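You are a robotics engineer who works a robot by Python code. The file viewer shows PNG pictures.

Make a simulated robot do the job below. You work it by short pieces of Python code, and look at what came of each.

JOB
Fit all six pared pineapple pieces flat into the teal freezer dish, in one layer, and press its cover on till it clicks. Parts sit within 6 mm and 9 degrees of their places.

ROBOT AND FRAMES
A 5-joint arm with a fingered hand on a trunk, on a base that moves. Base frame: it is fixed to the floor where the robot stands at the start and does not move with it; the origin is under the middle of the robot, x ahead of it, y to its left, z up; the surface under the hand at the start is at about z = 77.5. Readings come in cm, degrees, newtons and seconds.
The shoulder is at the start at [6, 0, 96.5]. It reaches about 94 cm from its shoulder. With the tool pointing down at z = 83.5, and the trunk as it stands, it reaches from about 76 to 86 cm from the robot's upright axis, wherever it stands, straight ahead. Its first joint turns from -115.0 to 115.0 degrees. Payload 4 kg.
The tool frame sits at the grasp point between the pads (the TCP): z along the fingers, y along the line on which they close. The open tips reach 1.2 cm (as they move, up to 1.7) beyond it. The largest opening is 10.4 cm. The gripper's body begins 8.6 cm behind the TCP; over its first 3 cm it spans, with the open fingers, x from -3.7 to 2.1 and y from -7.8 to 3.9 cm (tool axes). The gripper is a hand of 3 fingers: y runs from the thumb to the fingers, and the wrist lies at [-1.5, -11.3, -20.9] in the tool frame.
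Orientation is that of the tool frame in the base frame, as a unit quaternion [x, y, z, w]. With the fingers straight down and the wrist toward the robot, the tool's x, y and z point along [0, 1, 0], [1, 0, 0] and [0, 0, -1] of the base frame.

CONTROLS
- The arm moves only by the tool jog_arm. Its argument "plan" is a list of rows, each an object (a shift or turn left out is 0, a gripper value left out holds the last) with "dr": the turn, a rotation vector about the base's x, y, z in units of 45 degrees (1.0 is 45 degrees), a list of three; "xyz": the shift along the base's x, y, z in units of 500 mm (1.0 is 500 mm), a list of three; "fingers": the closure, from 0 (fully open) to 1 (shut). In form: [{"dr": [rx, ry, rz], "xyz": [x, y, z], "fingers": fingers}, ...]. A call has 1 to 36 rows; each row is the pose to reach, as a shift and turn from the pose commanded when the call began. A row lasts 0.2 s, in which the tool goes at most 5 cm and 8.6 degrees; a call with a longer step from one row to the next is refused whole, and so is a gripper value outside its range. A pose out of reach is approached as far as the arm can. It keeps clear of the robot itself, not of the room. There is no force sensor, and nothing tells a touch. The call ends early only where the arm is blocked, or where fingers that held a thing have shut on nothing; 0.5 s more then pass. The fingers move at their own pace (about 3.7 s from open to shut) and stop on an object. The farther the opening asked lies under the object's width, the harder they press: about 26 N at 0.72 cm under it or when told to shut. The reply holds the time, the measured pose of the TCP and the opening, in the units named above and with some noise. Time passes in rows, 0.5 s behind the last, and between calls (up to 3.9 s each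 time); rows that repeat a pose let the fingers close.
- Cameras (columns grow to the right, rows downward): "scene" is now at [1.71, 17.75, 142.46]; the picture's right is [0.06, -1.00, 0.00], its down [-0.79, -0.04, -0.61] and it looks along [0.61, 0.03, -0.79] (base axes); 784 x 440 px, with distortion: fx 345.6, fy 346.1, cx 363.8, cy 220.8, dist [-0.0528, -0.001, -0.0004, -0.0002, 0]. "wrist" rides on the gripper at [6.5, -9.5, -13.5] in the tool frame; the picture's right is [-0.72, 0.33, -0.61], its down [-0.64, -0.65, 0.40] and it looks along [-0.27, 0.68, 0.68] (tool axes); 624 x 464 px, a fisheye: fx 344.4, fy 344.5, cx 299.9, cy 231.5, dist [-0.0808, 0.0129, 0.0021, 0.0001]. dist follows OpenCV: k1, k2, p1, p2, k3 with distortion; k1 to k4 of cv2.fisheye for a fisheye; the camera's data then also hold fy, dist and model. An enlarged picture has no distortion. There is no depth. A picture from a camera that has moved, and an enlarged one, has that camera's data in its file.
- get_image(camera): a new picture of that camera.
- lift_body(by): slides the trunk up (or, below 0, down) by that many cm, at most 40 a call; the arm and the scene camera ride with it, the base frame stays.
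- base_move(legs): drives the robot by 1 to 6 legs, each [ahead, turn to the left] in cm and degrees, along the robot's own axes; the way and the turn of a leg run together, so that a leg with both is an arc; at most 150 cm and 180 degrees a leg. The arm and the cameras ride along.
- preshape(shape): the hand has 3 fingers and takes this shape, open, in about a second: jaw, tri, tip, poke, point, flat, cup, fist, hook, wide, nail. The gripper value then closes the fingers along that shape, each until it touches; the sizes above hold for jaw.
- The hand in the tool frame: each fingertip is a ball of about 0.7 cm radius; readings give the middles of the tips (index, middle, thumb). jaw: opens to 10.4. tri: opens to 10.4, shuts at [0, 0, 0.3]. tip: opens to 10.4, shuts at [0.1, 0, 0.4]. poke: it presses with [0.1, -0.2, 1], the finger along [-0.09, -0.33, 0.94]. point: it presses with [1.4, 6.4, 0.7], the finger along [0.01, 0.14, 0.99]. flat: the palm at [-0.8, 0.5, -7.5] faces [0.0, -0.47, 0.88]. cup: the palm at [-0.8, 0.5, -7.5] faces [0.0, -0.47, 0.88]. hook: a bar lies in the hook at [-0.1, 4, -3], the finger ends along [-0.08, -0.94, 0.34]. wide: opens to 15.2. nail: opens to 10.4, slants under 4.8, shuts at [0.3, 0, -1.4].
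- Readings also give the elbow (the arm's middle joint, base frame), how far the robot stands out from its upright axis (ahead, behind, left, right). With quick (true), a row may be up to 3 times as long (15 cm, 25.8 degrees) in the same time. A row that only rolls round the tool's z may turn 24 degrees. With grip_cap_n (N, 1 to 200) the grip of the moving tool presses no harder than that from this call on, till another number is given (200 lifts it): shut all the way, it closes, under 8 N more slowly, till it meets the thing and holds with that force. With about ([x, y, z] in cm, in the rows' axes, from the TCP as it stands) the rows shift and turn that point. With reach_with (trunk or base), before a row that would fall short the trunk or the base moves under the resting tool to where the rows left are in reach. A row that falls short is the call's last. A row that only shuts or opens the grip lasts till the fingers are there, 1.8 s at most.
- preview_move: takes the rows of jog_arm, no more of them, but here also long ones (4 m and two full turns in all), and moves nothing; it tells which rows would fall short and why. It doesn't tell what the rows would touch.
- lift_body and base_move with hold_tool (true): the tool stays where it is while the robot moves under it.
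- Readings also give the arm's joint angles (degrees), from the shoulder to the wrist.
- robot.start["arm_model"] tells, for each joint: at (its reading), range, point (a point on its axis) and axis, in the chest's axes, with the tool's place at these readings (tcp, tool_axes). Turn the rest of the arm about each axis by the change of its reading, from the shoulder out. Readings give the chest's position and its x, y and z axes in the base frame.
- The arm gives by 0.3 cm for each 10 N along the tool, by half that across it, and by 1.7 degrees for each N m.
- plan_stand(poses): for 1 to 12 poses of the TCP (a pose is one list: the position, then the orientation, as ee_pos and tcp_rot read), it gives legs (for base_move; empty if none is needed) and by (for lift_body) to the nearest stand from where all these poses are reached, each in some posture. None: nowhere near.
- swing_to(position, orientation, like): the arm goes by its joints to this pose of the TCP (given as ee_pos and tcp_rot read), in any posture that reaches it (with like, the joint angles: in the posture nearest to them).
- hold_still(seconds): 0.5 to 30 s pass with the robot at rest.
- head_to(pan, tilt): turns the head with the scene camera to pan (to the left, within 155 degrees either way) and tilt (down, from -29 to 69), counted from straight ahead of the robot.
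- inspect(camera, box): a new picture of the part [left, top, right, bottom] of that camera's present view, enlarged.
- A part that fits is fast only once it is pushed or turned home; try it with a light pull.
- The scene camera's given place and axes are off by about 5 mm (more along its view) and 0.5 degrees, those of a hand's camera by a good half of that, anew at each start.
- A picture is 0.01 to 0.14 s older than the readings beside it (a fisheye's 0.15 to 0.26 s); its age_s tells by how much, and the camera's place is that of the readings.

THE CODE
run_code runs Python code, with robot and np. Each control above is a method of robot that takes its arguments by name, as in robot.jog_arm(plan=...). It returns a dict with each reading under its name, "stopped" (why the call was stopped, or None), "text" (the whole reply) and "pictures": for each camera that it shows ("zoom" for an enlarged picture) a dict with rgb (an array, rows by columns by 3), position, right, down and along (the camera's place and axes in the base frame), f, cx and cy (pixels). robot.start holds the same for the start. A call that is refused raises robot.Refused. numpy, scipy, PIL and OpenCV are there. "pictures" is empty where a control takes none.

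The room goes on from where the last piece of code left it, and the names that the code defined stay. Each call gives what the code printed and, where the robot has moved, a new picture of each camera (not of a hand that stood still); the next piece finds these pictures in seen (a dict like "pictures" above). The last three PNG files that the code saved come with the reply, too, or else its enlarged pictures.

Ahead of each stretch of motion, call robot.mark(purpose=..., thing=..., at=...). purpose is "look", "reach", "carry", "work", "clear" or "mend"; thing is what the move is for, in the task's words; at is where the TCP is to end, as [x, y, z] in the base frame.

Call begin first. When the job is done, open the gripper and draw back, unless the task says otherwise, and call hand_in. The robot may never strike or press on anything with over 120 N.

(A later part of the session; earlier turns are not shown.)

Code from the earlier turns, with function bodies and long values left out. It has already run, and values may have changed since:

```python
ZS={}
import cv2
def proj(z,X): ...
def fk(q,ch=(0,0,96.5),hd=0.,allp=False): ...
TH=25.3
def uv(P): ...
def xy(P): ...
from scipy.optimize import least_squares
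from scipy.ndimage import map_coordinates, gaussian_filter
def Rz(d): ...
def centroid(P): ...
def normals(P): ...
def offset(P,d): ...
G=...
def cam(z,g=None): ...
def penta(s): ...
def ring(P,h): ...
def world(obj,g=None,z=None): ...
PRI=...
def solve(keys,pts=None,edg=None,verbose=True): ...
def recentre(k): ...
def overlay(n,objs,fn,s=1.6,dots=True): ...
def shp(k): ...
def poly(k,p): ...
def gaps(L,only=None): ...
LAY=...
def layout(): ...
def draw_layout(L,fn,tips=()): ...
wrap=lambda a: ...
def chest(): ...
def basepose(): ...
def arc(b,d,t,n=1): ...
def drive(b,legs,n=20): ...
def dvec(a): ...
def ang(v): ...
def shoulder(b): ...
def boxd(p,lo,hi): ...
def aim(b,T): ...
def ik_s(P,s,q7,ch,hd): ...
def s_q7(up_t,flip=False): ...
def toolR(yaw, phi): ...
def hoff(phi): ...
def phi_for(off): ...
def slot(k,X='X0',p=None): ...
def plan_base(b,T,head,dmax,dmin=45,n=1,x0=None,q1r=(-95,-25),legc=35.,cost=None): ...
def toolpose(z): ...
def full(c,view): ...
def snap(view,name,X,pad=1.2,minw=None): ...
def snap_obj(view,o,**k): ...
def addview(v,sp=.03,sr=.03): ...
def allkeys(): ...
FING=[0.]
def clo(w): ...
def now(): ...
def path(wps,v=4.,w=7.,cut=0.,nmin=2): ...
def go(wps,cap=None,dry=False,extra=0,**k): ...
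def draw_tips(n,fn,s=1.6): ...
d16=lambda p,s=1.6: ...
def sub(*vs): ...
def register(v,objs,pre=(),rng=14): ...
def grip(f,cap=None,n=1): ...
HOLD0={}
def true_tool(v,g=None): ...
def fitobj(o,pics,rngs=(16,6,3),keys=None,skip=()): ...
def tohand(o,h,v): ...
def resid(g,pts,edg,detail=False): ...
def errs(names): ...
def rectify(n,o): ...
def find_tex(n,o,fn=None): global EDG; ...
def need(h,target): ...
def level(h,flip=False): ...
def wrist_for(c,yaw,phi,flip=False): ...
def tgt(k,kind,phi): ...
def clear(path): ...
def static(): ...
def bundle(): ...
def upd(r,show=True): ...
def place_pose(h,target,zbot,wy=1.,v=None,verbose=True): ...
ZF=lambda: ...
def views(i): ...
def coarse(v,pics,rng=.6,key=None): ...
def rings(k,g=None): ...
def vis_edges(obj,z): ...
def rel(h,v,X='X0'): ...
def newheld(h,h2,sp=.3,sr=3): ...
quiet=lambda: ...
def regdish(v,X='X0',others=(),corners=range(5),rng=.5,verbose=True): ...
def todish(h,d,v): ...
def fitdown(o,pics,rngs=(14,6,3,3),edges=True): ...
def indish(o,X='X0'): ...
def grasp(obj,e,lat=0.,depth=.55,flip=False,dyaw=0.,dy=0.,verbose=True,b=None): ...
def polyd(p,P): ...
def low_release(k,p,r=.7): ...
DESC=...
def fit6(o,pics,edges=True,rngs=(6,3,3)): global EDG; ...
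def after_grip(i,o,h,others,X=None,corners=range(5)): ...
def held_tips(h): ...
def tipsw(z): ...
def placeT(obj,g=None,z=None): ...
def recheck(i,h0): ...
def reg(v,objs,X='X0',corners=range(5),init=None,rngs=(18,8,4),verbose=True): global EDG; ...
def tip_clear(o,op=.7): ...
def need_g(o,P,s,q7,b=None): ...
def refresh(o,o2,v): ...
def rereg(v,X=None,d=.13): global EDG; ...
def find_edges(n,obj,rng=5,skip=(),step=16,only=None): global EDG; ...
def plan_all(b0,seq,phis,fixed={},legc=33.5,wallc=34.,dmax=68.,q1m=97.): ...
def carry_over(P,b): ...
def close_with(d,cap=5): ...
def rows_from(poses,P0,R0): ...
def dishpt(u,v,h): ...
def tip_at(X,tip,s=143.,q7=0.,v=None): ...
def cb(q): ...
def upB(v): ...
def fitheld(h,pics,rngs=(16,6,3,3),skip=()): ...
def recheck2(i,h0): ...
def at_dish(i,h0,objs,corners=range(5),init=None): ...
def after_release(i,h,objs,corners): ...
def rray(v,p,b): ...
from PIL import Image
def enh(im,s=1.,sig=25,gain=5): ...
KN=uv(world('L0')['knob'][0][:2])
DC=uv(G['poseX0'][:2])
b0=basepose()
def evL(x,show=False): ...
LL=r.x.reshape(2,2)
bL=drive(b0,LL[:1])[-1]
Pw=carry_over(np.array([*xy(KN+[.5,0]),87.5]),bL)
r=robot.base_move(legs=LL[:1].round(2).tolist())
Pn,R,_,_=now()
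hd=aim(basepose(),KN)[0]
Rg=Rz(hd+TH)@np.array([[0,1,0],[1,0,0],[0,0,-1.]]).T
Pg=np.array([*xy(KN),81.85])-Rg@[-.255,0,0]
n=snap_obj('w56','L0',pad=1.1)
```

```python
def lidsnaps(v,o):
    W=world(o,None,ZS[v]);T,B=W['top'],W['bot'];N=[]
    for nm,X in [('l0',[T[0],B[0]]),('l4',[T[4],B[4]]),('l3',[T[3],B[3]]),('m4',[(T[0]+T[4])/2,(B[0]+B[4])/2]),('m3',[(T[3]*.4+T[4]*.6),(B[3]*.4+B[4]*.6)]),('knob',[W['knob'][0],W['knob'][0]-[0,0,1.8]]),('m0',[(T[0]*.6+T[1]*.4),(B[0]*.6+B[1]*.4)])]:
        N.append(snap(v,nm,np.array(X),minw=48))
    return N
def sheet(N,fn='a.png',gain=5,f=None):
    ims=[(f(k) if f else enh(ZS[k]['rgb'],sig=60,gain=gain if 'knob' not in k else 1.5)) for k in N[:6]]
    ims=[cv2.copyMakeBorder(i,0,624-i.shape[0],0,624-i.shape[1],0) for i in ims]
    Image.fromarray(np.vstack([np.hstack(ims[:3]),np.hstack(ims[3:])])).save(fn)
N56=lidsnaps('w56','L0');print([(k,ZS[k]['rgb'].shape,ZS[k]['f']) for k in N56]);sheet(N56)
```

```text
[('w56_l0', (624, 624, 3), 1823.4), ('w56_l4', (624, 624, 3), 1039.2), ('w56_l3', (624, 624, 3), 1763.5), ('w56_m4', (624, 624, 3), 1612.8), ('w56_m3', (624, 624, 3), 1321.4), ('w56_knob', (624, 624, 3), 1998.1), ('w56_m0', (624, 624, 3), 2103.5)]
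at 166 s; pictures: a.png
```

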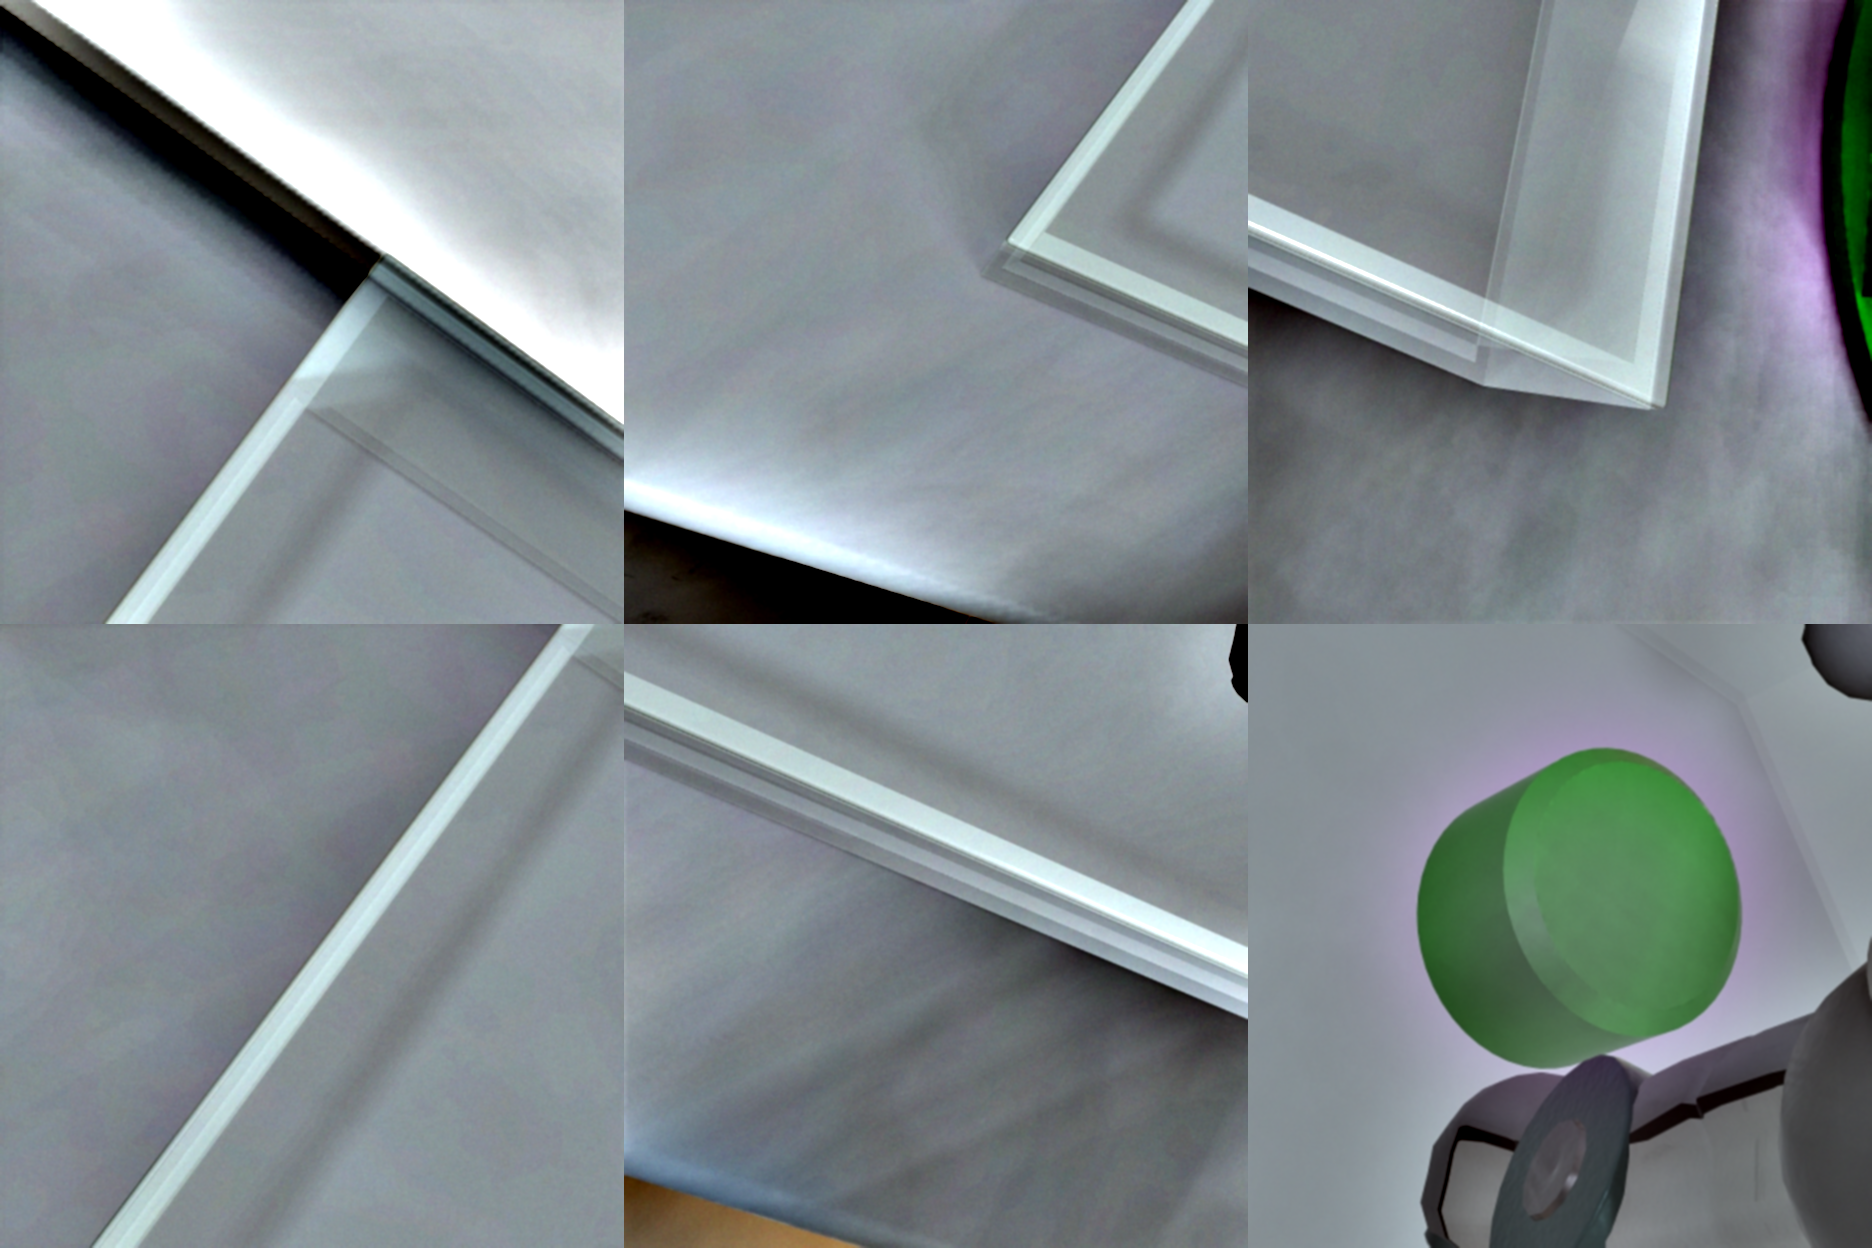

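```python
# cover model: d_out,d_in,H,t,c,cw,chh,kx,ky,r,hk,ck
G['shapeM']=np.array([.85,.5,3.2,.35,.1,.15,.3,-.07,.06,1.3,1.8,.2]);PRI['shapeM']=(G['shapeM'].copy(),np.array([.3]*12))
_rings2=rings
def rings(k,g=None):
    if k!='M': return _rings2(k,g)
    g=g or G;s=g['shapeM'];P=penta(g['shapeX']);a=-np.arange(48)*np.pi/24;C=np.c_[np.cos(a),np.sin(a)]*1.001
    return {'sh':ring(offset(P,s[0]),s[2]-s[4]),'top':ring(offset(P,s[0]-s[4]),s[2]),'bot':ring(offset(P,s[0]),0),'it':ring(offset(P,s[1]),s[2]-s[3]),'ic':ring(offset(P,s[1]),s[6]),'ib':ring(offset(P,s[1]+s[5]),0),
            'k0':ring(s[7:9]+s[9]*C,s[2]),'k1':ring(s[7:9]+s[9]*C,s[2]+s[10]-s[11]),'k2':ring(s[7:9]+(s[9]-s[11])*C,s[2]+s[10]),'knob':ring(s[None,7:9],s[2]+s[10])}
_placeT2=placeT
def placeT(obj,g=None,z=None):
    if obj=='M0': g=g or G;p=g['poseM0'];return Rz(p[2]),np.array([p[0],p[1],g['zt'][0]])
    return _placeT2(obj,g,z)
G['poseM0']=G['poseL0'].copy()
MP=[('w56_l0','sh',0,(382,255)),('w56_l0','it',0,(391,293)),('w56_l0','ic',0,(305,411)),('w56_l4','sh',4,(383,240)),('w56_l4','bot',4,(355,277)),('w56_l4','it',4,(419,233)),('w56_l4','ic',4,(390,262)),('w56_l4','ib',4,(378,271)),
('w56_l3','top',3,(418,404)),('w56_l3','sh',3,(410,408)),('w56_l3','bot',3,(235,385)),('w56_l3','it',3,(385,366)),('w56_l3','ib',3,(228,362)),
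('w38_l0','sh',0,(398,266)),('w38_l0','bot',0,(262,391)),('w38_l0','ib',0,(248,367)),('w38_l1','top',1,(382,268)),('w38_l1','sh',1,(377,280)),('w38_l1','bot',1,(346,417)),('w38_l1','ib',1,(352,406)),('w38_l1','ic',1,(360,390)),('w38_l2','sh',2,(381,303)),('w38_l2','bot',2,(375,425)),('w38_l2','ib',2,(389,428)),('w38_l3','top',3,(385,315)),('w38_l4','top',4,(381,276))]
MP=[(n,'M0',r,i,np.array(p,float)) for n,r,i,p in MP]
def knob_edges(n,o):
    z=ZS[n];im=cv2.GaussianBlur(z['rgb'].astype(np.float32),(0,0),1.);gr=(im[...,1]-im[...,2])/(im[...,1]+10);W=world(o,None,z);c=cam(z)
    L=[(a,i) for a in('k0','k1','k2') for i in range(48)];p=proj(c,np.array([W[a][i] for a,i in L]));hull=cv2.convexHull(p.astype(np.float32),returnPoints=False)[:,0];out=[];ce=p.mean(0)
    for i,j in zip(hull,np.roll(hull,-1)):
        A,B=p[i],p[j];l=np.linalg.norm(B-A);d=(B-A)/l;nn=np.array([d[1],-d[0]]);nn*=np.sign(nn@(A-ce));Q=[];m=max(1,int(l/20))
        for t in (np.arange(m)+.5)/m:
            ts=np.arange(-30,30.1,.25);S=A+d*l*t+ts[:,None]*nn
            if S.min()<0 or S.max()>622: continue
            v=map_coordinates(gr,[S[:,1],S[:,0]],order=1);bl=map_coordinates(im[...,2],[S[:,1],S[:,0]],order=1)
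            k=np.where(v>.18)[0]
            if len(k)<20 or k[-1]>len(ts)-30 or k[-1]<30: continue
            k=k[-1];lo,hi=bl[k-24:k-14].mean(),bl[k+14:k+24].mean()
            if hi-lo<50: continue
            seg=bl[k-14:k+15];Q.append(A+d*l*t+nn*(ts[k-14]+.25*(np.clip((hi-seg)/(hi-lo),0,1).sum()-.5)))
        if Q: out.append((n,o,L[i],L[j],np.array(Q),1.2))
    return out
print(G['vieww38'],PRI['vieww38'])
solve(['shapeM','poseM0','vieww56','vieww38'],MP,[e for e in sub('w38') if e[1][0]!='L' and e[1][1]!='h'],verbose=False)
KE=knob_edges('w56_knob','M0')+knob_edges('w38_knob','M0');print(len(KE))
solve(['shapeM','poseM0','vieww56','vieww38'],MP,KE+[e for e in sub('w38') if e[1][0]!='L' and e[1][1]!='h'])
print(np.array(resid(G,MP,[],True)).round(1).T*2)
def drawM(k,o='M0',E=()):
    z=ZS[k];im=enh(z['rgb'],sig=60,gain=5 if 'knob' not in k else 1.5);c=cam(z)
    for a,b in world(o,None,z).items():
        p=proj(c,b)
        if len(b)==5: p=np.concatenate([np.linspace(p[i],p[(i+1)%5],max(2,int(np.linalg.norm(p[i]-p[(i+1)%5])/25))) for i in range(5)])
        for q in p:
            if 0<=q[0]<624 and 0<=q[1]<624: cv2.circle(im,tuple(int(round(v*16)) for v in q),20,{'sh':(255,0,0),'top':(255,0,255),'bot':(0,0,255),'it':(0,160,0),'ic':(255,140,0),'ib':(0,0,0)}.get(a,(255,0,0)),-1,cv2.LINE_AA,4)
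    return im
sheet(N56,f=drawM)
```

```text
[ 0.087 -0.101 -0.109 -0.117 -0.045 -0.21 ] (array([0., 0., 0., 0., 0., 0.]), array([0.15, 0.15, 0.15, 0.1 , 0.1 , 0.1 ]))
102
rms 0.5101587193193434 507
shapeM [ 0.819  0.5    3.186  0.269  0.076  0.125  0.19  -0.     0.003  1.393  1.834  0.22 ] +- [0.012 0.014 0.017 0.031 0.014 0.013 0.048 0.009 0.008 0.003 0.029 0.032]
poseM0 [52.377 24.383 25.572] +- [0.023 0.012 0.07 ]
vieww56 [-0.046 -0.04  -0.228  0.085 -0.033 -0.06 ] +- [0.048 0.027 0.032 0.069 0.092 0.071]
vieww38 [ 0.085 -0.107 -0.108 -0.097 -0.053 -0.208] +- [0.013 0.018 0.008 0.058 0.04  0.018]
[[ 1.4 -3.  -0.8 -4.   1.  -0.6  4.   0.4 -1.8  5.2 -0.4  1.8 -1.6  2.6  0.2  1.2  0.4 -0.  -4.8 -0.2  0.6 -1.   0.  -1.   0.8 -3.2]
 [-2.4  1.  -8.   2.4 -2.6 -0.8 -0.8 -3.6 -2.4  3.4  0.4 -0.2 -0.8 -8.  -1.8  2.8 -1.8 -7.  -4.4 -1.4  1.8 -2.6  1.4  0.6  0.6 -2.6]]
at 166 s; pictures: a.png
```

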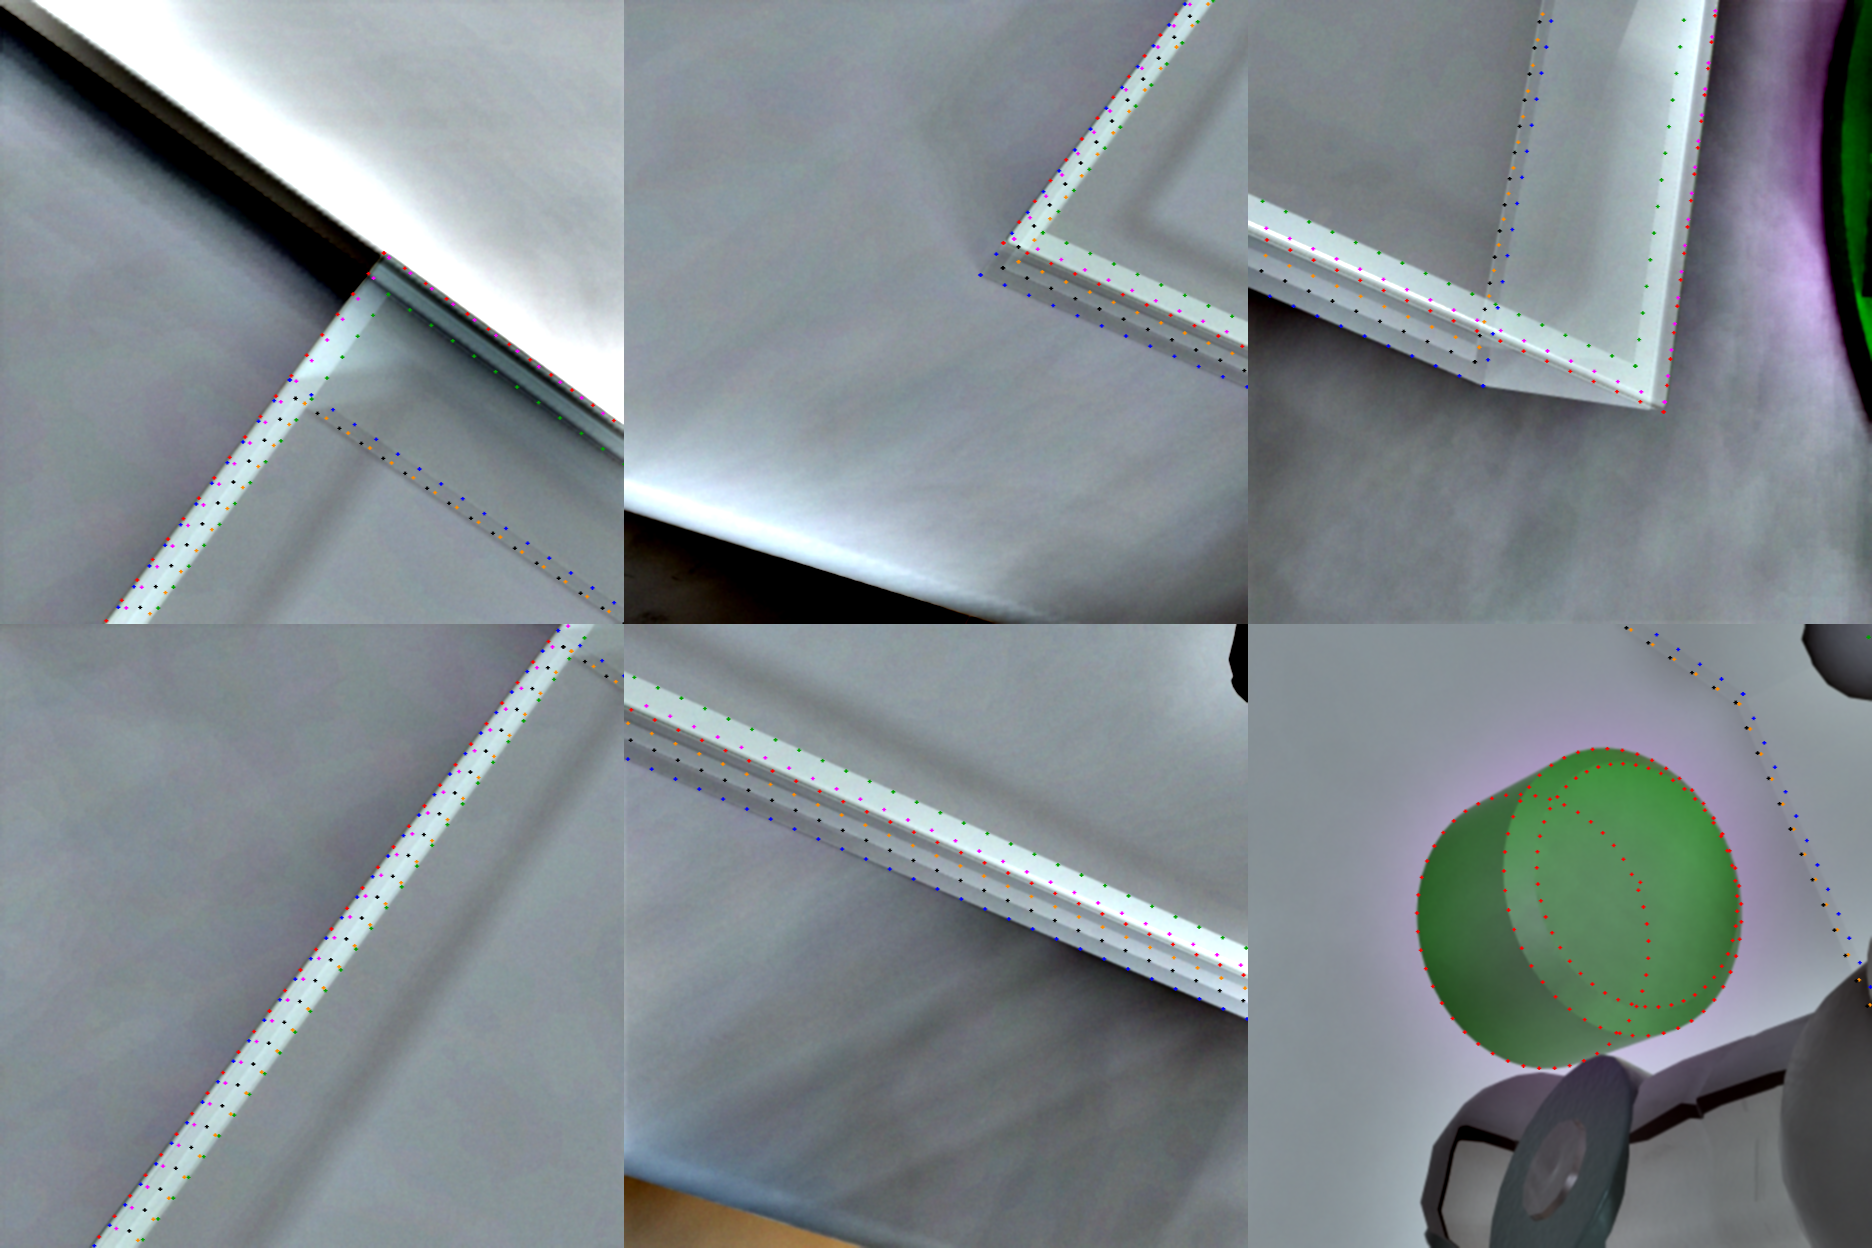

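```python
def line_pts(n,W,rng=4,sign=0,thr=.5,seg=50,ch=None):
    z=ZS[n];c=cam(z)
    if 'gy' not in z: z['gy']=np.ascontiguousarray(z['rgb'].astype(np.float32).mean(2))
    im=z['gy'];h,wd=im.shape
    if ((W-c['position'])@c['along']).min()<1: return []
    A,B=proj(c,W);L=np.linalg.norm(B-A);d=(B-A)/L;nn=np.array([d[1],-d[0]]);Q=[];ts=np.arange(-rng-4,rng+4.01,.25)
    for t in np.arange(25+seg/2,L-25-seg/2+1,seg):
        p=A+d*t
        if not(30<p[0]<wd-30 and 30<p[1]<h-30): continue
        S=p+ts[:,None,None]*nn+np.arange(-seg/2,seg/2+.1)[None,:,None]*d
        v=gaussian_filter(map_coordinates(im,[S[...,1],S[...,0]],order=1).mean(1),2.5);gr=np.gradient(v)*4;sc=gr*sign if sign else np.abs(gr)
        i=np.argmax(sc[14:-14])+14
        if i<16 or i>len(ts)-17 or sc[i]<thr: continue
        ww=np.maximum(sc[i-6:i+7]-sc[i]*.5,0);Q.append(p+nn*(ww@ts[i-6:i+7])/ww.sum())
    return Q
def lid_edges(N,o,rng=4,sides=(0,2,3,4),inner=True):
    E=[]
    for n in N:
        if n is None: continue
        if 'knob' in n: E+=knob_edges(n,o);continue
        z=ZS[n];c=cam(z);W=world(o,None,z);R,t=placeT(o,None,z);cp=R.T@(c['position']-t);rg=rings('M');nr=normals(rg['bot'][:,:2])
        for i in sides:
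            j=(i+1)%5;sl={a:(rg[a][i,:2]-cp[:2])@nr[i]/(cp[2]-rg[a][i,2]) for a in('sh','top','bot')};a=max(sl,key=sl.get)
            for r in [a]+(['it'] if inner else [])+(['ib'] if inner and sl['bot']<-.08 else []):
                Q=line_pts(n,W[r][[i,j]],rng)
                if len(Q)>=1: E.append((n,o,(r,i),(r,j),np.array(Q),.8))
    return E
def eprint(E):
    r=resid(G,[],E,True);print(' '.join('%s:%s%d %.1f(%d)'%(e[0].split('_')[1],e[2][0],e[2][1],np.median(y)*e[5],len(y)) for e,y in zip(E,r) if e[2][0][0]!='k' and e[2][0]!='pt'))
    k=[y*e[5] for e,y in zip(E,r) if e[2][0][0]=='k']
    if k: k=np.concatenate(k);print('knob',len(k),'rms %.2f'%np.sqrt(np.mean(k**2)))
N38=['w38_l0','w38_l1','w38_l2','w38_l3','w38_l4','w38_knob']
for rng in (5,3):
    E=lid_edges(N56,'M0',rng)+lid_edges(N38,'M0',rng,sides=range(5))
    solve(['shapeM','poseM0','vieww56','vieww38'],MP,E+[e for e in sub('w38') if e[1][0]!='L' and e[1][1]!='h'],verbose=rng==3)
eprint(E)
Pt,Rt_=true_tool('w56');K=world('M0')['knob'][0];print('knob top in tool',Rt_.T@(K-Pt),Pt,now()[0],Rt_)
```

```text
rms 0.6134753413256596 779
shapeM [ 0.827  0.507  3.19   0.265  0.059  0.135  0.185 -0.012  0.014  1.399  1.853  0.253] +- [0.006 0.005 0.007 0.005 0.006 0.003 0.041 0.003 0.003 0.002 0.028 0.031]
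poseM0 [52.371 24.375 25.419] +- [0.012 0.008 0.034]
vieww56 [-0.106  0.057 -0.272 -0.118 -0.188 -0.242] +- [0.026 0.014 0.017 0.026 0.05  0.036]
vieww38 [ 0.086 -0.088 -0.102 -0.159 -0.05  -0.205] +- [0.008 0.009 0.006 0.028 0.025 0.017]
l0:sh0 0.7(5) l0:it0 -1.0(5) l0:sh4 0.4(7) l0:it4 -0.0(6) l4:bot3 -2.1(4) l4:it3 0.2(3) l4:ib3 -0.0(4) l4:sh4 0.5(5) l4:it4 -0.2(4) l3:sh2 -0.5(7) l3:it2 1.6(6) l3:bot3 -0.3(4) l3:it3 0.4(7) l3:ib3 -0.2(4) m4:sh4 0.5(14) m4:it4 -0.2(14) m3:bot3 -0.3(13) m3:it3 0.2(12) m3:ib3 -0.1(12) m0:sh0 0.3(12) m0:it0 -0.8(13) l0:bot0 -0.2(2) l0:it0 -0.5(7) l0:ib0 0.5(4) l0:sh4 1.1(3) l0:it4 0.3(4) l1:bot0 -0.3(4) l1:it0 -0.5(4) l1:ib0 -0.1(5) l1:bot1 -0.0(7) l1:it1 0.5(5) l1:ib1 0.1(7) l2:bot1 -0.1(3) l2:it1 0.2(5) l2:ib1 -0.0(3) l2:sh2 0.2(4) l2:it2 0.1(3) l3:it1 0.3(1) l3:sh2 0.3(4) l3:it2 0.1(4) l3:top3 -0.5(4) l3:it3 0.1(4) l4:top3 -0.2(7) l4:it3 0.7(6) l4:sh4 -1.3(6) l4:it4 0.5(5)
knob 113 rms 0.46
knob top in tool [-0.332  0.02   1.368] [52.221 24.692 83.853] [52.181 24.592 83.945] [[-0.322  0.947  0.005]
 [ 0.947  0.322 -0.002]
 [-0.004  0.004 -1.   ]]
at 166 s; pictures: none, as the robot has not moved
```

```python
Pn=now()[0];d=Rt_@np.array([-.07,0.03,2.0])
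go([(Pn+d,143,0,clo(4.2))],v=.8,extra=0)
grip(1.,cap=15,n=3)
views(57)
def lid_inhand(i,h0=None,rngs=(14,6,3),sides=(0,2,3,4),sp=.2,sr=1.5):
    v='w%d'%i;h='Mh%d'%i
    if h0 is None: tohand('M0',h,v)
    else: HOLD0[h]=HOLD0[h0];G['pose'+h]=G['pose'+h0].copy()
    PRI['pose'+h]=(G['pose'+h].copy(),np.array([sp]*3+[sr]*3));N=lidsnaps(v,h)
    return h,N
G['vieww57']=G['vieww56'].copy()
h,N=lid_inhand(57)
for k in range(2): solve(['pose'+h],[],knob_edges('w57_knob',h),verbose=k==1)
sheet(N,f=lambda k:drawM(k,h))
```

```text
5 rows; q end [-88.   22.7   0.  142.8   0.  -22.5   0. ] q6 max -19 every row is in reach
stopped: None | ee [52.43, 24.54, 81.82] uv [57.888 -0.22  81.82 ] w 4.22 q [-87.9, 22.9, 0.0, 142.7, 0.0, -22.7, 0.0] 
 tips [[0.5, 2.75, 0.44], [-1.05, 2.8, 0.43], [-0.07, -2.93, 0.29]] chest [12.37, 15.6, 106.39] t 167.0
 aimed [52.242 24.532 81.946] model now [52.311 24.486 81.892]
stopped: None | ee [52.4, 24.56, 81.85] uv [57.87  -0.189 81.85 ] w 1.86 q [-87.9, 22.9, 0.0, 142.7, 0.0, -22.8, 0.0] 
 tips [[0.58, 1.49, 0.45], [-1.11, 1.56, 0.26], [-0.04, -1.97, 0.35]] chest [12.36, 15.59, 106.38] t 168.7
rms 0.28450923757593616 26
poseMh57 [-0.238 -0.015  4.382 -0.403 -0.385  0.201] +- [0.059 0.086 0.035 1.03  0.78  1.479]
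at 169 s; pictures: scene, wrist, a.png
```

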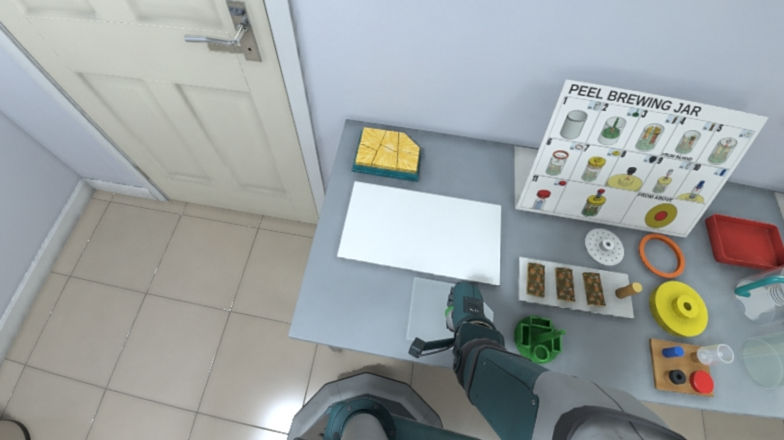

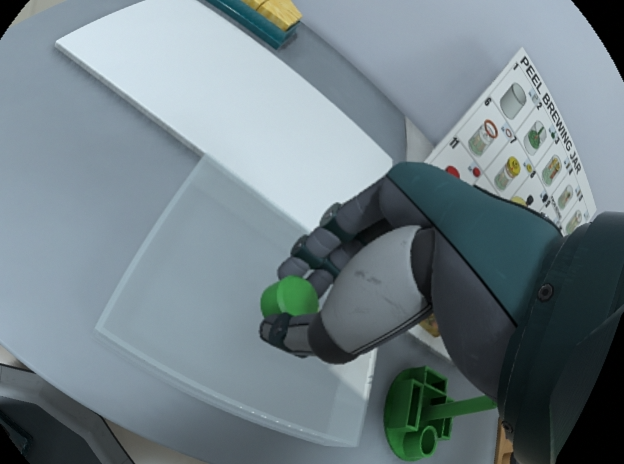

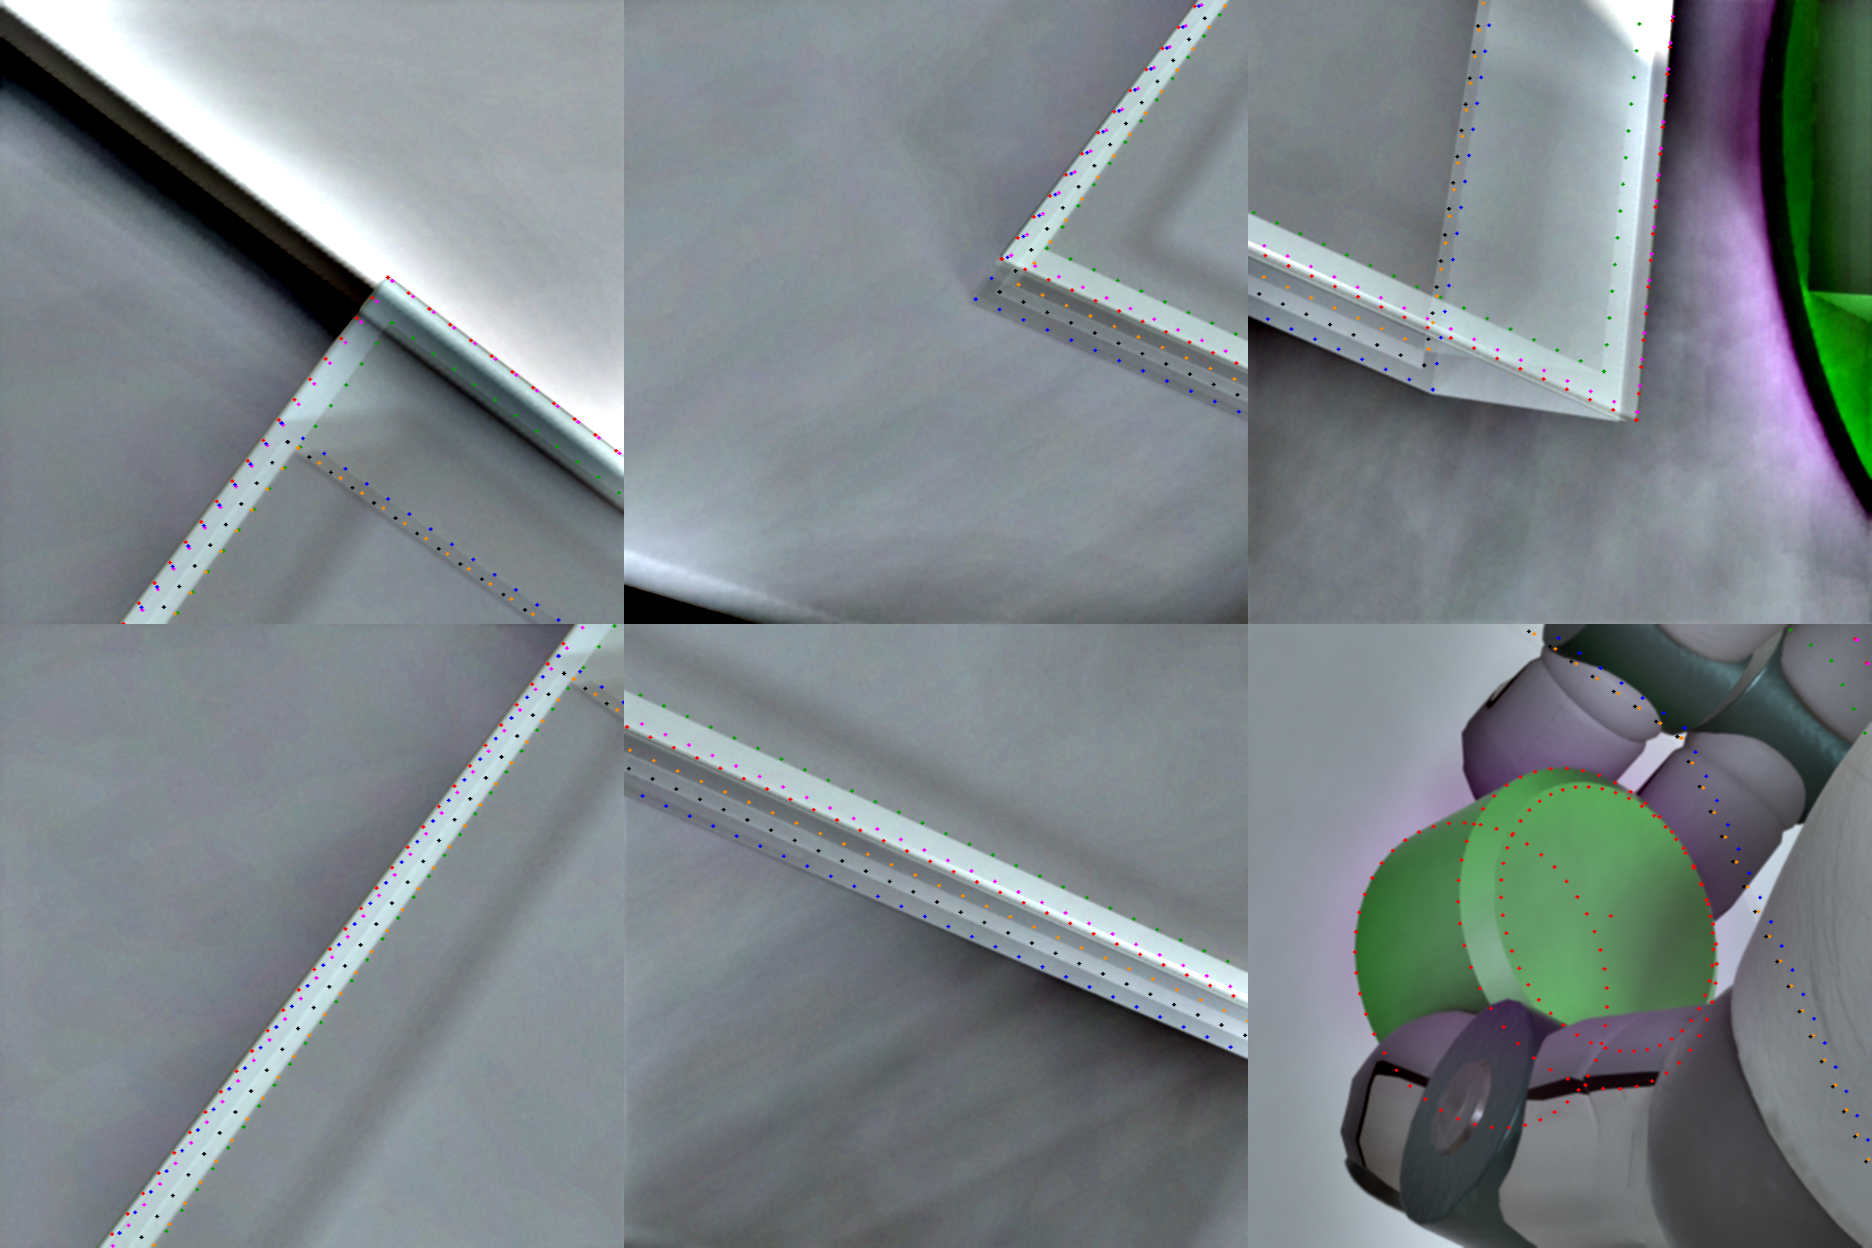

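```python
def lid_fit(h,N,rngs=(6,3),sides=(0,2,3,4),inner=True):
    for r in rngs:
        E=lid_edges(N,h,r,sides,inner);solve(['pose'+h],[],E,verbose=r==rngs[-1])
    eprint(E);print('level s,q7',level(h)[2]);return E
lid_fit(h,N)
robot.mark(purpose='carry',thing=DESC['L'],at=[*G['poseX0'][:2].round(1).tolist(),83.0])
Pn=now()[0]
go([(Pn+[0,0,3.5],143,0,1),(Pn+[*xy([9,-.7]),6.2],143,0,1)],v=1.5,cut=1.,extra=3)
views(58);h,N=lid_inhand(58,h)
for k in range(2): solve(['pose'+h],[],knob_edges('w58_knob',h),verbose=k==1)
lid_fit(h,N,rngs=(9,5,3))
sheet(N,f=lambda k:drawM(k,h))
```

```text
rms 0.8802762420834512 176
poseMh57 [-0.207 -0.073  4.367  0.07  -0.059  0.141] +- [0.002 0.002 0.003 0.035 0.034 0.013]
l0:top0 -3.2(5) l0:it0 0.6(5) l0:sh4 -0.1(7) l0:it4 -0.2(6) l4:bot3 -1.7(4) l4:it3 0.0(3) l4:ib3 0.4(4) l4:sh4 0.2(5) l4:it4 -0.8(5) l3:top2 -0.9(6) l3:it2 1.8(5) l3:bot3 -0.0(3) l3:it3 -0.2(7) l3:ib3 0.2(3) m4:sh4 0.4(14) m4:it4 -0.4(14) m3:bot3 0.1(12) m3:it3 -0.1(12) m3:ib3 0.3(12) m0:top0 -3.7(4) m0:it0 0.5(14)
knob 20 rms 0.80
level s,q7 [142.577  -0.302]
14 rows; q end [-88.3  21.1   0.  125.8   0.   -3.9   0. ] q6 max -4 every row is in reach
stopped: None | ee [60.77, 27.72, 88.32] uv [66.787 -0.909 88.32 ] w 1.77 q [-88.3, 20.8, 0.0, 125.6, 0.0, -3.1, -0.2] 
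 tips [[0.6, 1.5, 0.56], [-1.13, 1.58, 0.38], [-0.04, -1.97, 0.35]] chest [12.38, 15.61, 106.38] t 172.0
 aimed [60.771 27.7   88.102] model now [60.763 27.728 88.339]
rms 0.3234346514147862 25
poseMh58 [-0.274 -0.126  4.368  0.54  -1.121  0.345] +- [0.061 0.089 0.04  1.039 0.793 1.453]
rms 0.9738064512713508 146
poseMh58 [-0.268 -0.122  4.36   0.484 -1.097  1.477] +- [0.002 0.003 0.003 0.043 0.04  0.016]
l0:top0 -0.0(4) l0:it0 3.5(2) l0:sh4 -0.6(7) l0:it4 0.8(6) l4:it3 0.0(2) l4:sh4 1.2(5) l4:it4 0.4(4) l3:top2 -0.7(8) l3:it2 2.3(4) l3:bot3 -0.0(3) l3:it3 0.0(7) m4:sh4 -0.9(14) m4:it4 0.6(14) m3:bot3 -0.0(8) m3:it3 0.1(13) m0:top0 -0.6(13) m0:it0 3.0(7)
knob 19 rms 0.58
level s,q7 [142.146   1.369]
at 172 s; pictures: scene, wrist, a.png
```

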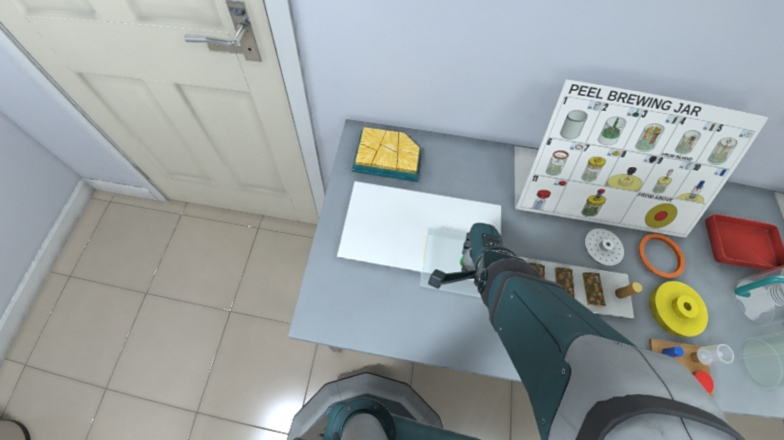

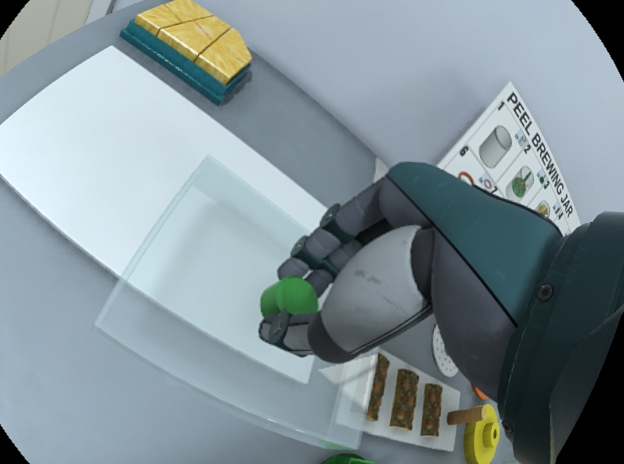

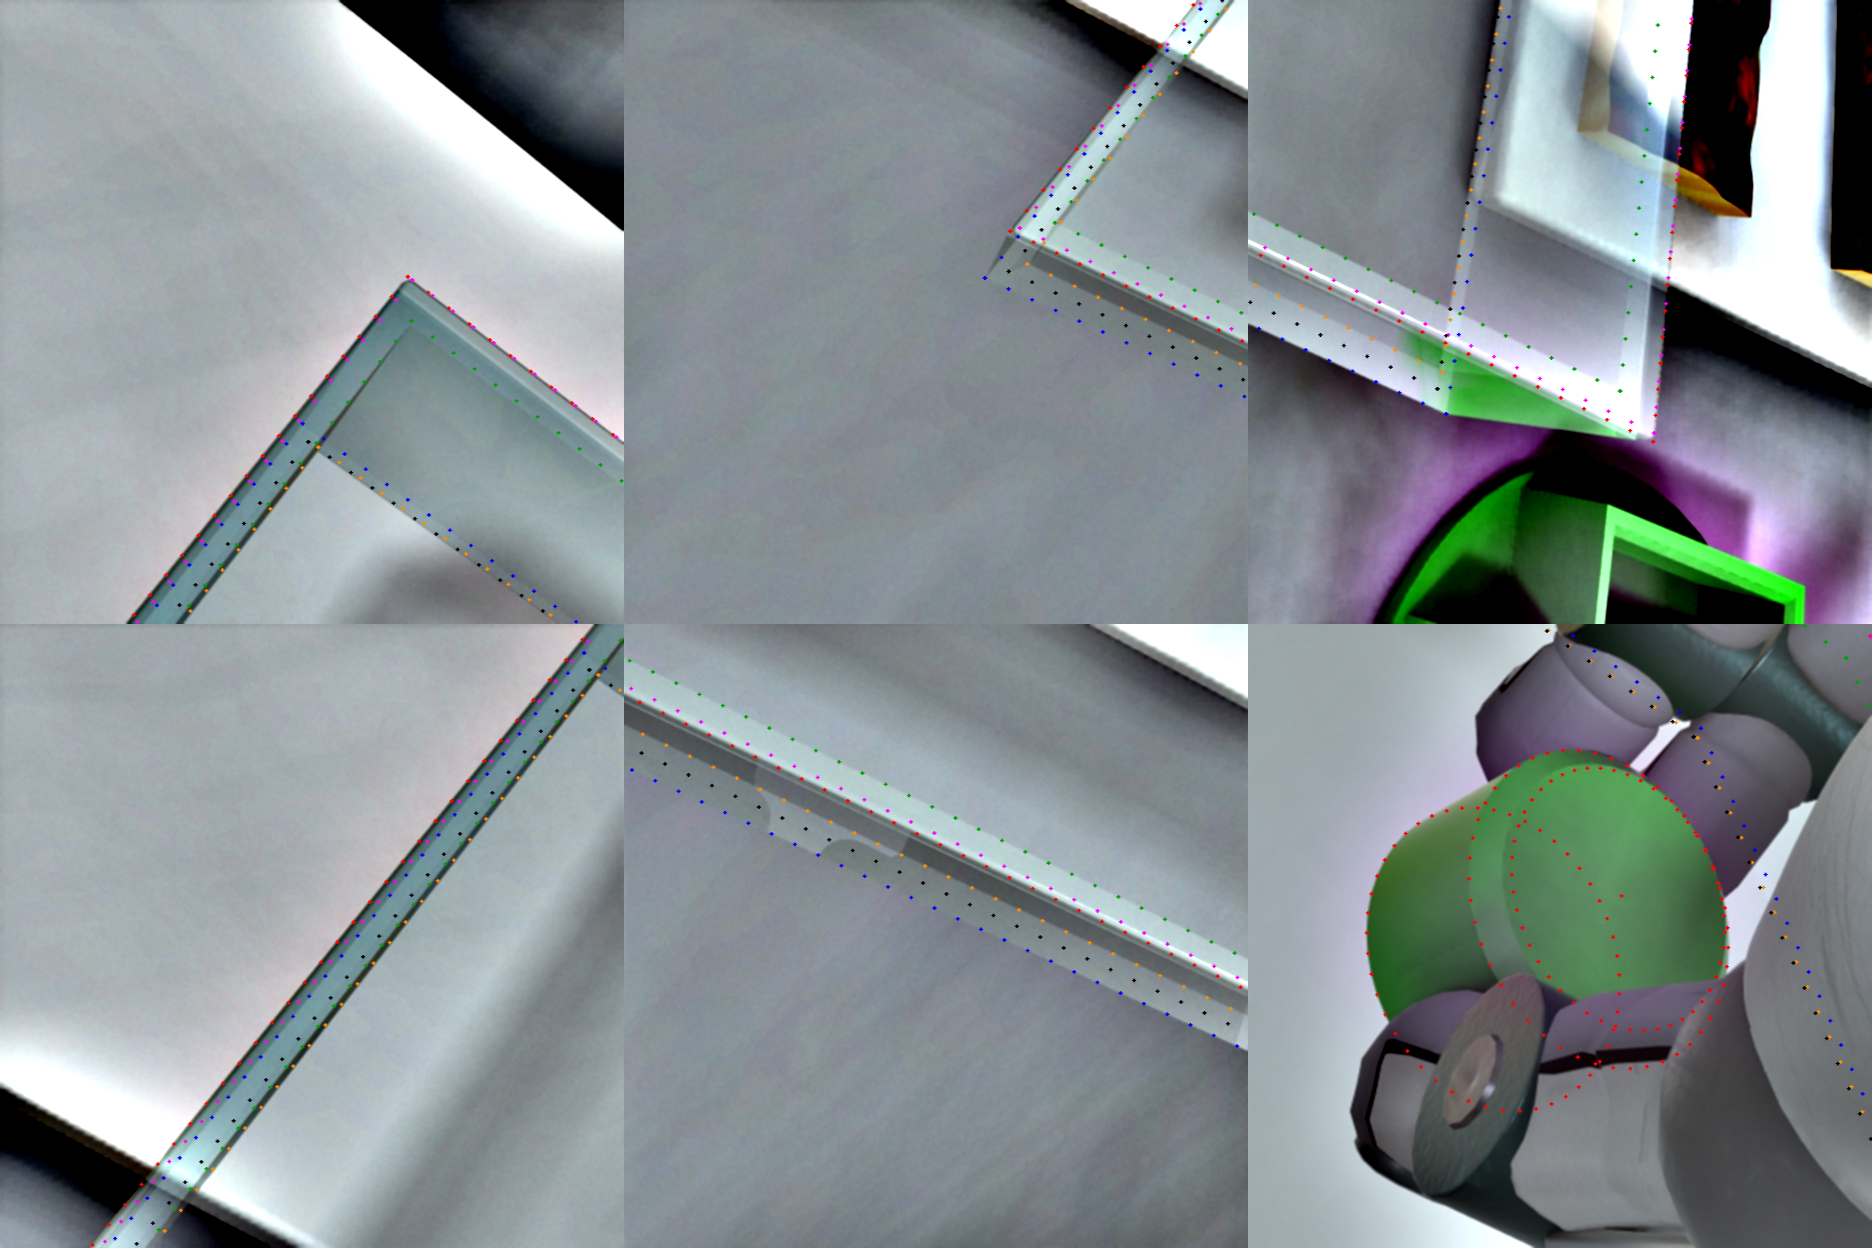

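```python
def lid_edges(N,o,rng=4,sides=(0,2,3,4),inner=True):
    E=[]
    for n in N:
        if n is None: continue
        if 'knob' in n: E+=knob_edges(n,o);continue
        z=ZS[n];c=cam(z);W=world(o,None,z);R,t=placeT(o,None,z);cp=R.T@(c['position']-t);rg=rings('M');nr=normals(rg['bot'][:,:2])
        for i in sides:
            j=(i+1)%5;S=lambda a:(rg[a][i,:2]-cp[:2])@nr[i]/(cp[2]-rg[a][i,2]);L=[max(('sh','top','bot'),key=S)]
            if inner: L.append(min(('it','ic','ib'),key=S))
            for r in L:
                Q=line_pts(n,W[r][[i,j]],rng)
                if len(Q)>=1: E.append((n,o,(r,i),(r,j),np.array(Q),.8))
    return E
for rng in (4,3):
    E=lid_edges(N56,'M0',rng)+lid_edges(N38,'M0',rng,sides=range(5))+lid_edges(N,h,rng)
    solve(['shapeM','poseM0','vieww56','vieww38','pose'+h],MP,E+[e for e in sub('w38') if e[1][0]!='L' and e[1][1]!='h'],verbose=rng==3)
eprint(E)
lid_fit('Mh57',[k.replace('58','57') for k in N]);lid_fit(h,N)
LAY['M']=np.zeros(3)
fx={'Mq':need(h,slot('M'))}; L,_=plan_all(basepose(),[([[-21,7]],['Mq'])],{},fx,legc=33.7,dmax=67.5)
```

```text
rms 0.5937413441481076 884
shapeM [ 0.821  0.496  3.19   0.272  0.044  0.115  0.157 -0.007  0.006  1.395  1.838  0.23 ] +- [0.007 0.007 0.007 0.008 0.006 0.008 0.015 0.003 0.003 0.002 0.027 0.03 ]
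poseM0 [52.388 24.386 25.461] +- [0.012 0.008 0.035]
vieww56 [-0.08   0.024 -0.264 -0.013 -0.188 -0.2  ] +- [0.028 0.014 0.017 0.024 0.045 0.037]
vieww38 [ 0.075 -0.108 -0.1   -0.098 -0.087 -0.208] +- [0.009 0.009 0.006 0.026 0.028 0.017]
poseMh58 [-0.269 -0.123  4.358  0.318 -1.307  1.527] +- [0.006 0.009 0.012 0.036 0.03  0.015]
l0:sh0 -0.4(5) l0:ib0 0.3(6) l0:sh4 0.7(7) l0:it4 -0.3(6) l4:bot3 -1.6(4) l4:it3 0.2(3) l4:sh4 0.7(5) l4:it4 -0.4(5) l3:sh2 0.5(7) l3:ib2 -0.3(5) l3:bot3 -0.1(4) l3:it3 -0.0(7) m4:sh4 0.7(14) m4:it4 -0.5(14) m3:bot3 0.0(13) m3:it3 0.1(12) m0:sh0 -0.7(12) m0:ib0 0.5(9) l0:bot0 -0.2(2) l0:it0 -0.2(7) l0:sh4 2.2(3) l0:ic4 0.1(5) l1:bot0 -0.2(4) l1:it0 -0.2(4) l1:bot1 -0.1(7) l1:it1 0.2(5) l2:bot1 -0.2(3) l2:it1 -0.0(5) l2:sh2 0.8(4) l2:ic2 -0.4(3) l2:ib3 -0.5(1) l3:it1 0.2(1) l3:sh2 0.9(4) l3:ic2 -0.5(3) l3:top3 0.3(4) l3:ib3 -0.8(5) l4:top3 0.8(7) l4:ib3 -0.9(5) l4:sh4 -0.5(6) l4:ic4 0.5(3) l0:top0 -0.2(4) l0:ib0 0.2(5) l0:sh4 -0.4(7) l0:ic4 0.4(3) l4:it3 0.0(2) l4:sh4 2.0(5) l3:top2 0.6(8) l3:ib2 -0.3(6) l3:bot3 -0.2(3) l3:it3 0.1(7) m4:sh4 -0.4(14) m4:ic4 0.4(13) m3:bot3 -0.4(8) m3:it3 0.1(13) m0:top0 -0.2(13) m0:ib0 0.3(12)
knob 132 rms 0.42
rms 0.7347618099316815 164
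poseMh57 [-0.197 -0.08   4.332 -0.119 -0.048  0.144] +- [0.002 0.002 0.003 0.031 0.029 0.014]
l0:top0 -0.2(5) l0:ib0 0.2(5) l0:sh4 0.5(7) l0:it4 -0.3(6) l4:bot3 -1.9(4) l4:it3 0.2(3) l4:sh4 0.7(5) l4:it4 -0.8(5) l3:top2 0.5(6) l3:ib2 -0.7(6) l3:bot3 -0.3(3) l3:it3 0.1(7) m4:sh4 1.0(14) m4:it4 -0.5(14) m3:bot3 -0.2(12) m3:it3 0.1(12) m0:top0 -0.5(13) m0:ib0 0.2(11)
knob 20 rms 1.16
level s,q7 [142.766  -0.321]
rms 0.5949133105349466 148
poseMh58 [-0.269 -0.122  4.358  0.311 -1.311  1.527] +- [0.001 0.002 0.003 0.028 0.026 0.015]
l0:top0 -0.2(4) l0:ib0 0.3(5) l0:sh4 -0.4(7) l0:ic4 0.3(3) l4:it3 0.1(2) l4:sh4 2.0(5) l3:top2 0.6(8) l3:ib2 -0.3(6) l3:bot3 -0.3(3) l3:it3 0.2(7) m4:sh4 -0.4(14) m4:ic4 0.4(13) m3:bot3 -0.4(8) m3:it3 0.1(13) m0:top0 -0.2(13) m0:ib0 0.3(12)
knob 19 rms 0.52
level s,q7 [142.312   1.726]
cost 19.224595896578514
[[-19.0, 5.7]] -> [ 18.4  27.8 -88.7] clear [33.7 28.1 88.2]
     Mq head -3.7 (want -3.7) dist 65.6 q1 -85.0 phi 0.0
at 172 s; pictures: none, as the robot has not moved
```

```python
r=robot.base_move(legs=L.round(2).tolist());upd(r);print(basepose())
ZT=G['zt'][0]
P,s,q7=place_pose(h,slot('M'),ZT+4.5,wy=1.3)
Pn=now()[0];print(uv(Pn[:2]),uv(P[:2]),P[2],Pn[2])
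go([(np.array([*(P[:2]*.88+Pn[:2]*.12),P[2]+1.4]),s,q7,1),(P,s,q7,1)],v=2.,cut=.8,extra=3)
views(59);h0=h;h,N=lid_inhand(59,h0)
for k in range(2): solve(['pose'+h],[],knob_edges('w59_knob',h),verbose=k==1) if knob_edges('w59_knob',h) else None
sheet(N,f=lambda k:drawM(k,h));n=snap_obj('w59',h,pad=1.1);overlay(n,['X0'],'b.png')
```

```text
stopped: None | ee [51.67, 50.0, 88.29] uv [68.082 23.123 88.29 ] w 1.77 q [-88.2, 20.9, 0.0, 125.7, 0.0, -3.2, 0.0] 
 tips [[0.6, 1.5, 0.56], [-1.13, 1.58, 0.38], [-0.04, -1.97, 0.35]] chest [4.67, 33.42, 106.42] t 174.0
[ 18.504  28.219 -88.82 ]
place q [-84.9  62.5  52.7  27.1   1.5] tilt(u,v) [-0.159  0.011] yaw err -0.07
[68.062 23.193] [95.669 18.481] 86.30563067591817 88.25658377998745
19 rows; q end [-84.9  62.5   0.   52.7   0.   27.1   1.5] q6 max 27 every row is in reach
stopped: None | ee [78.83, 57.65, 86.21] uv [95.906 18.432 86.21 ] w 1.77 q [-84.9, 62.7, 0.0, 52.3, 0.0, 27.2, 1.4] 
 tips [[0.6, 1.5, 0.56], [-1.13, 1.58, 0.38], [-0.04, -1.97, 0.35]] chest [4.68, 33.44, 106.42] t 177.8
 aimed [78.594 57.594 86.306] model now [78.702 57.713 86.344]
rms 0.2019066421309339 22
poseMh59 [-0.291 -0.074  4.418  0.224 -1.311  1.514] +- [0.073 0.091 0.039 1.101 1.02  1.482]
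at 178 s; pictures: scene, wrist, a.png, b.png
```

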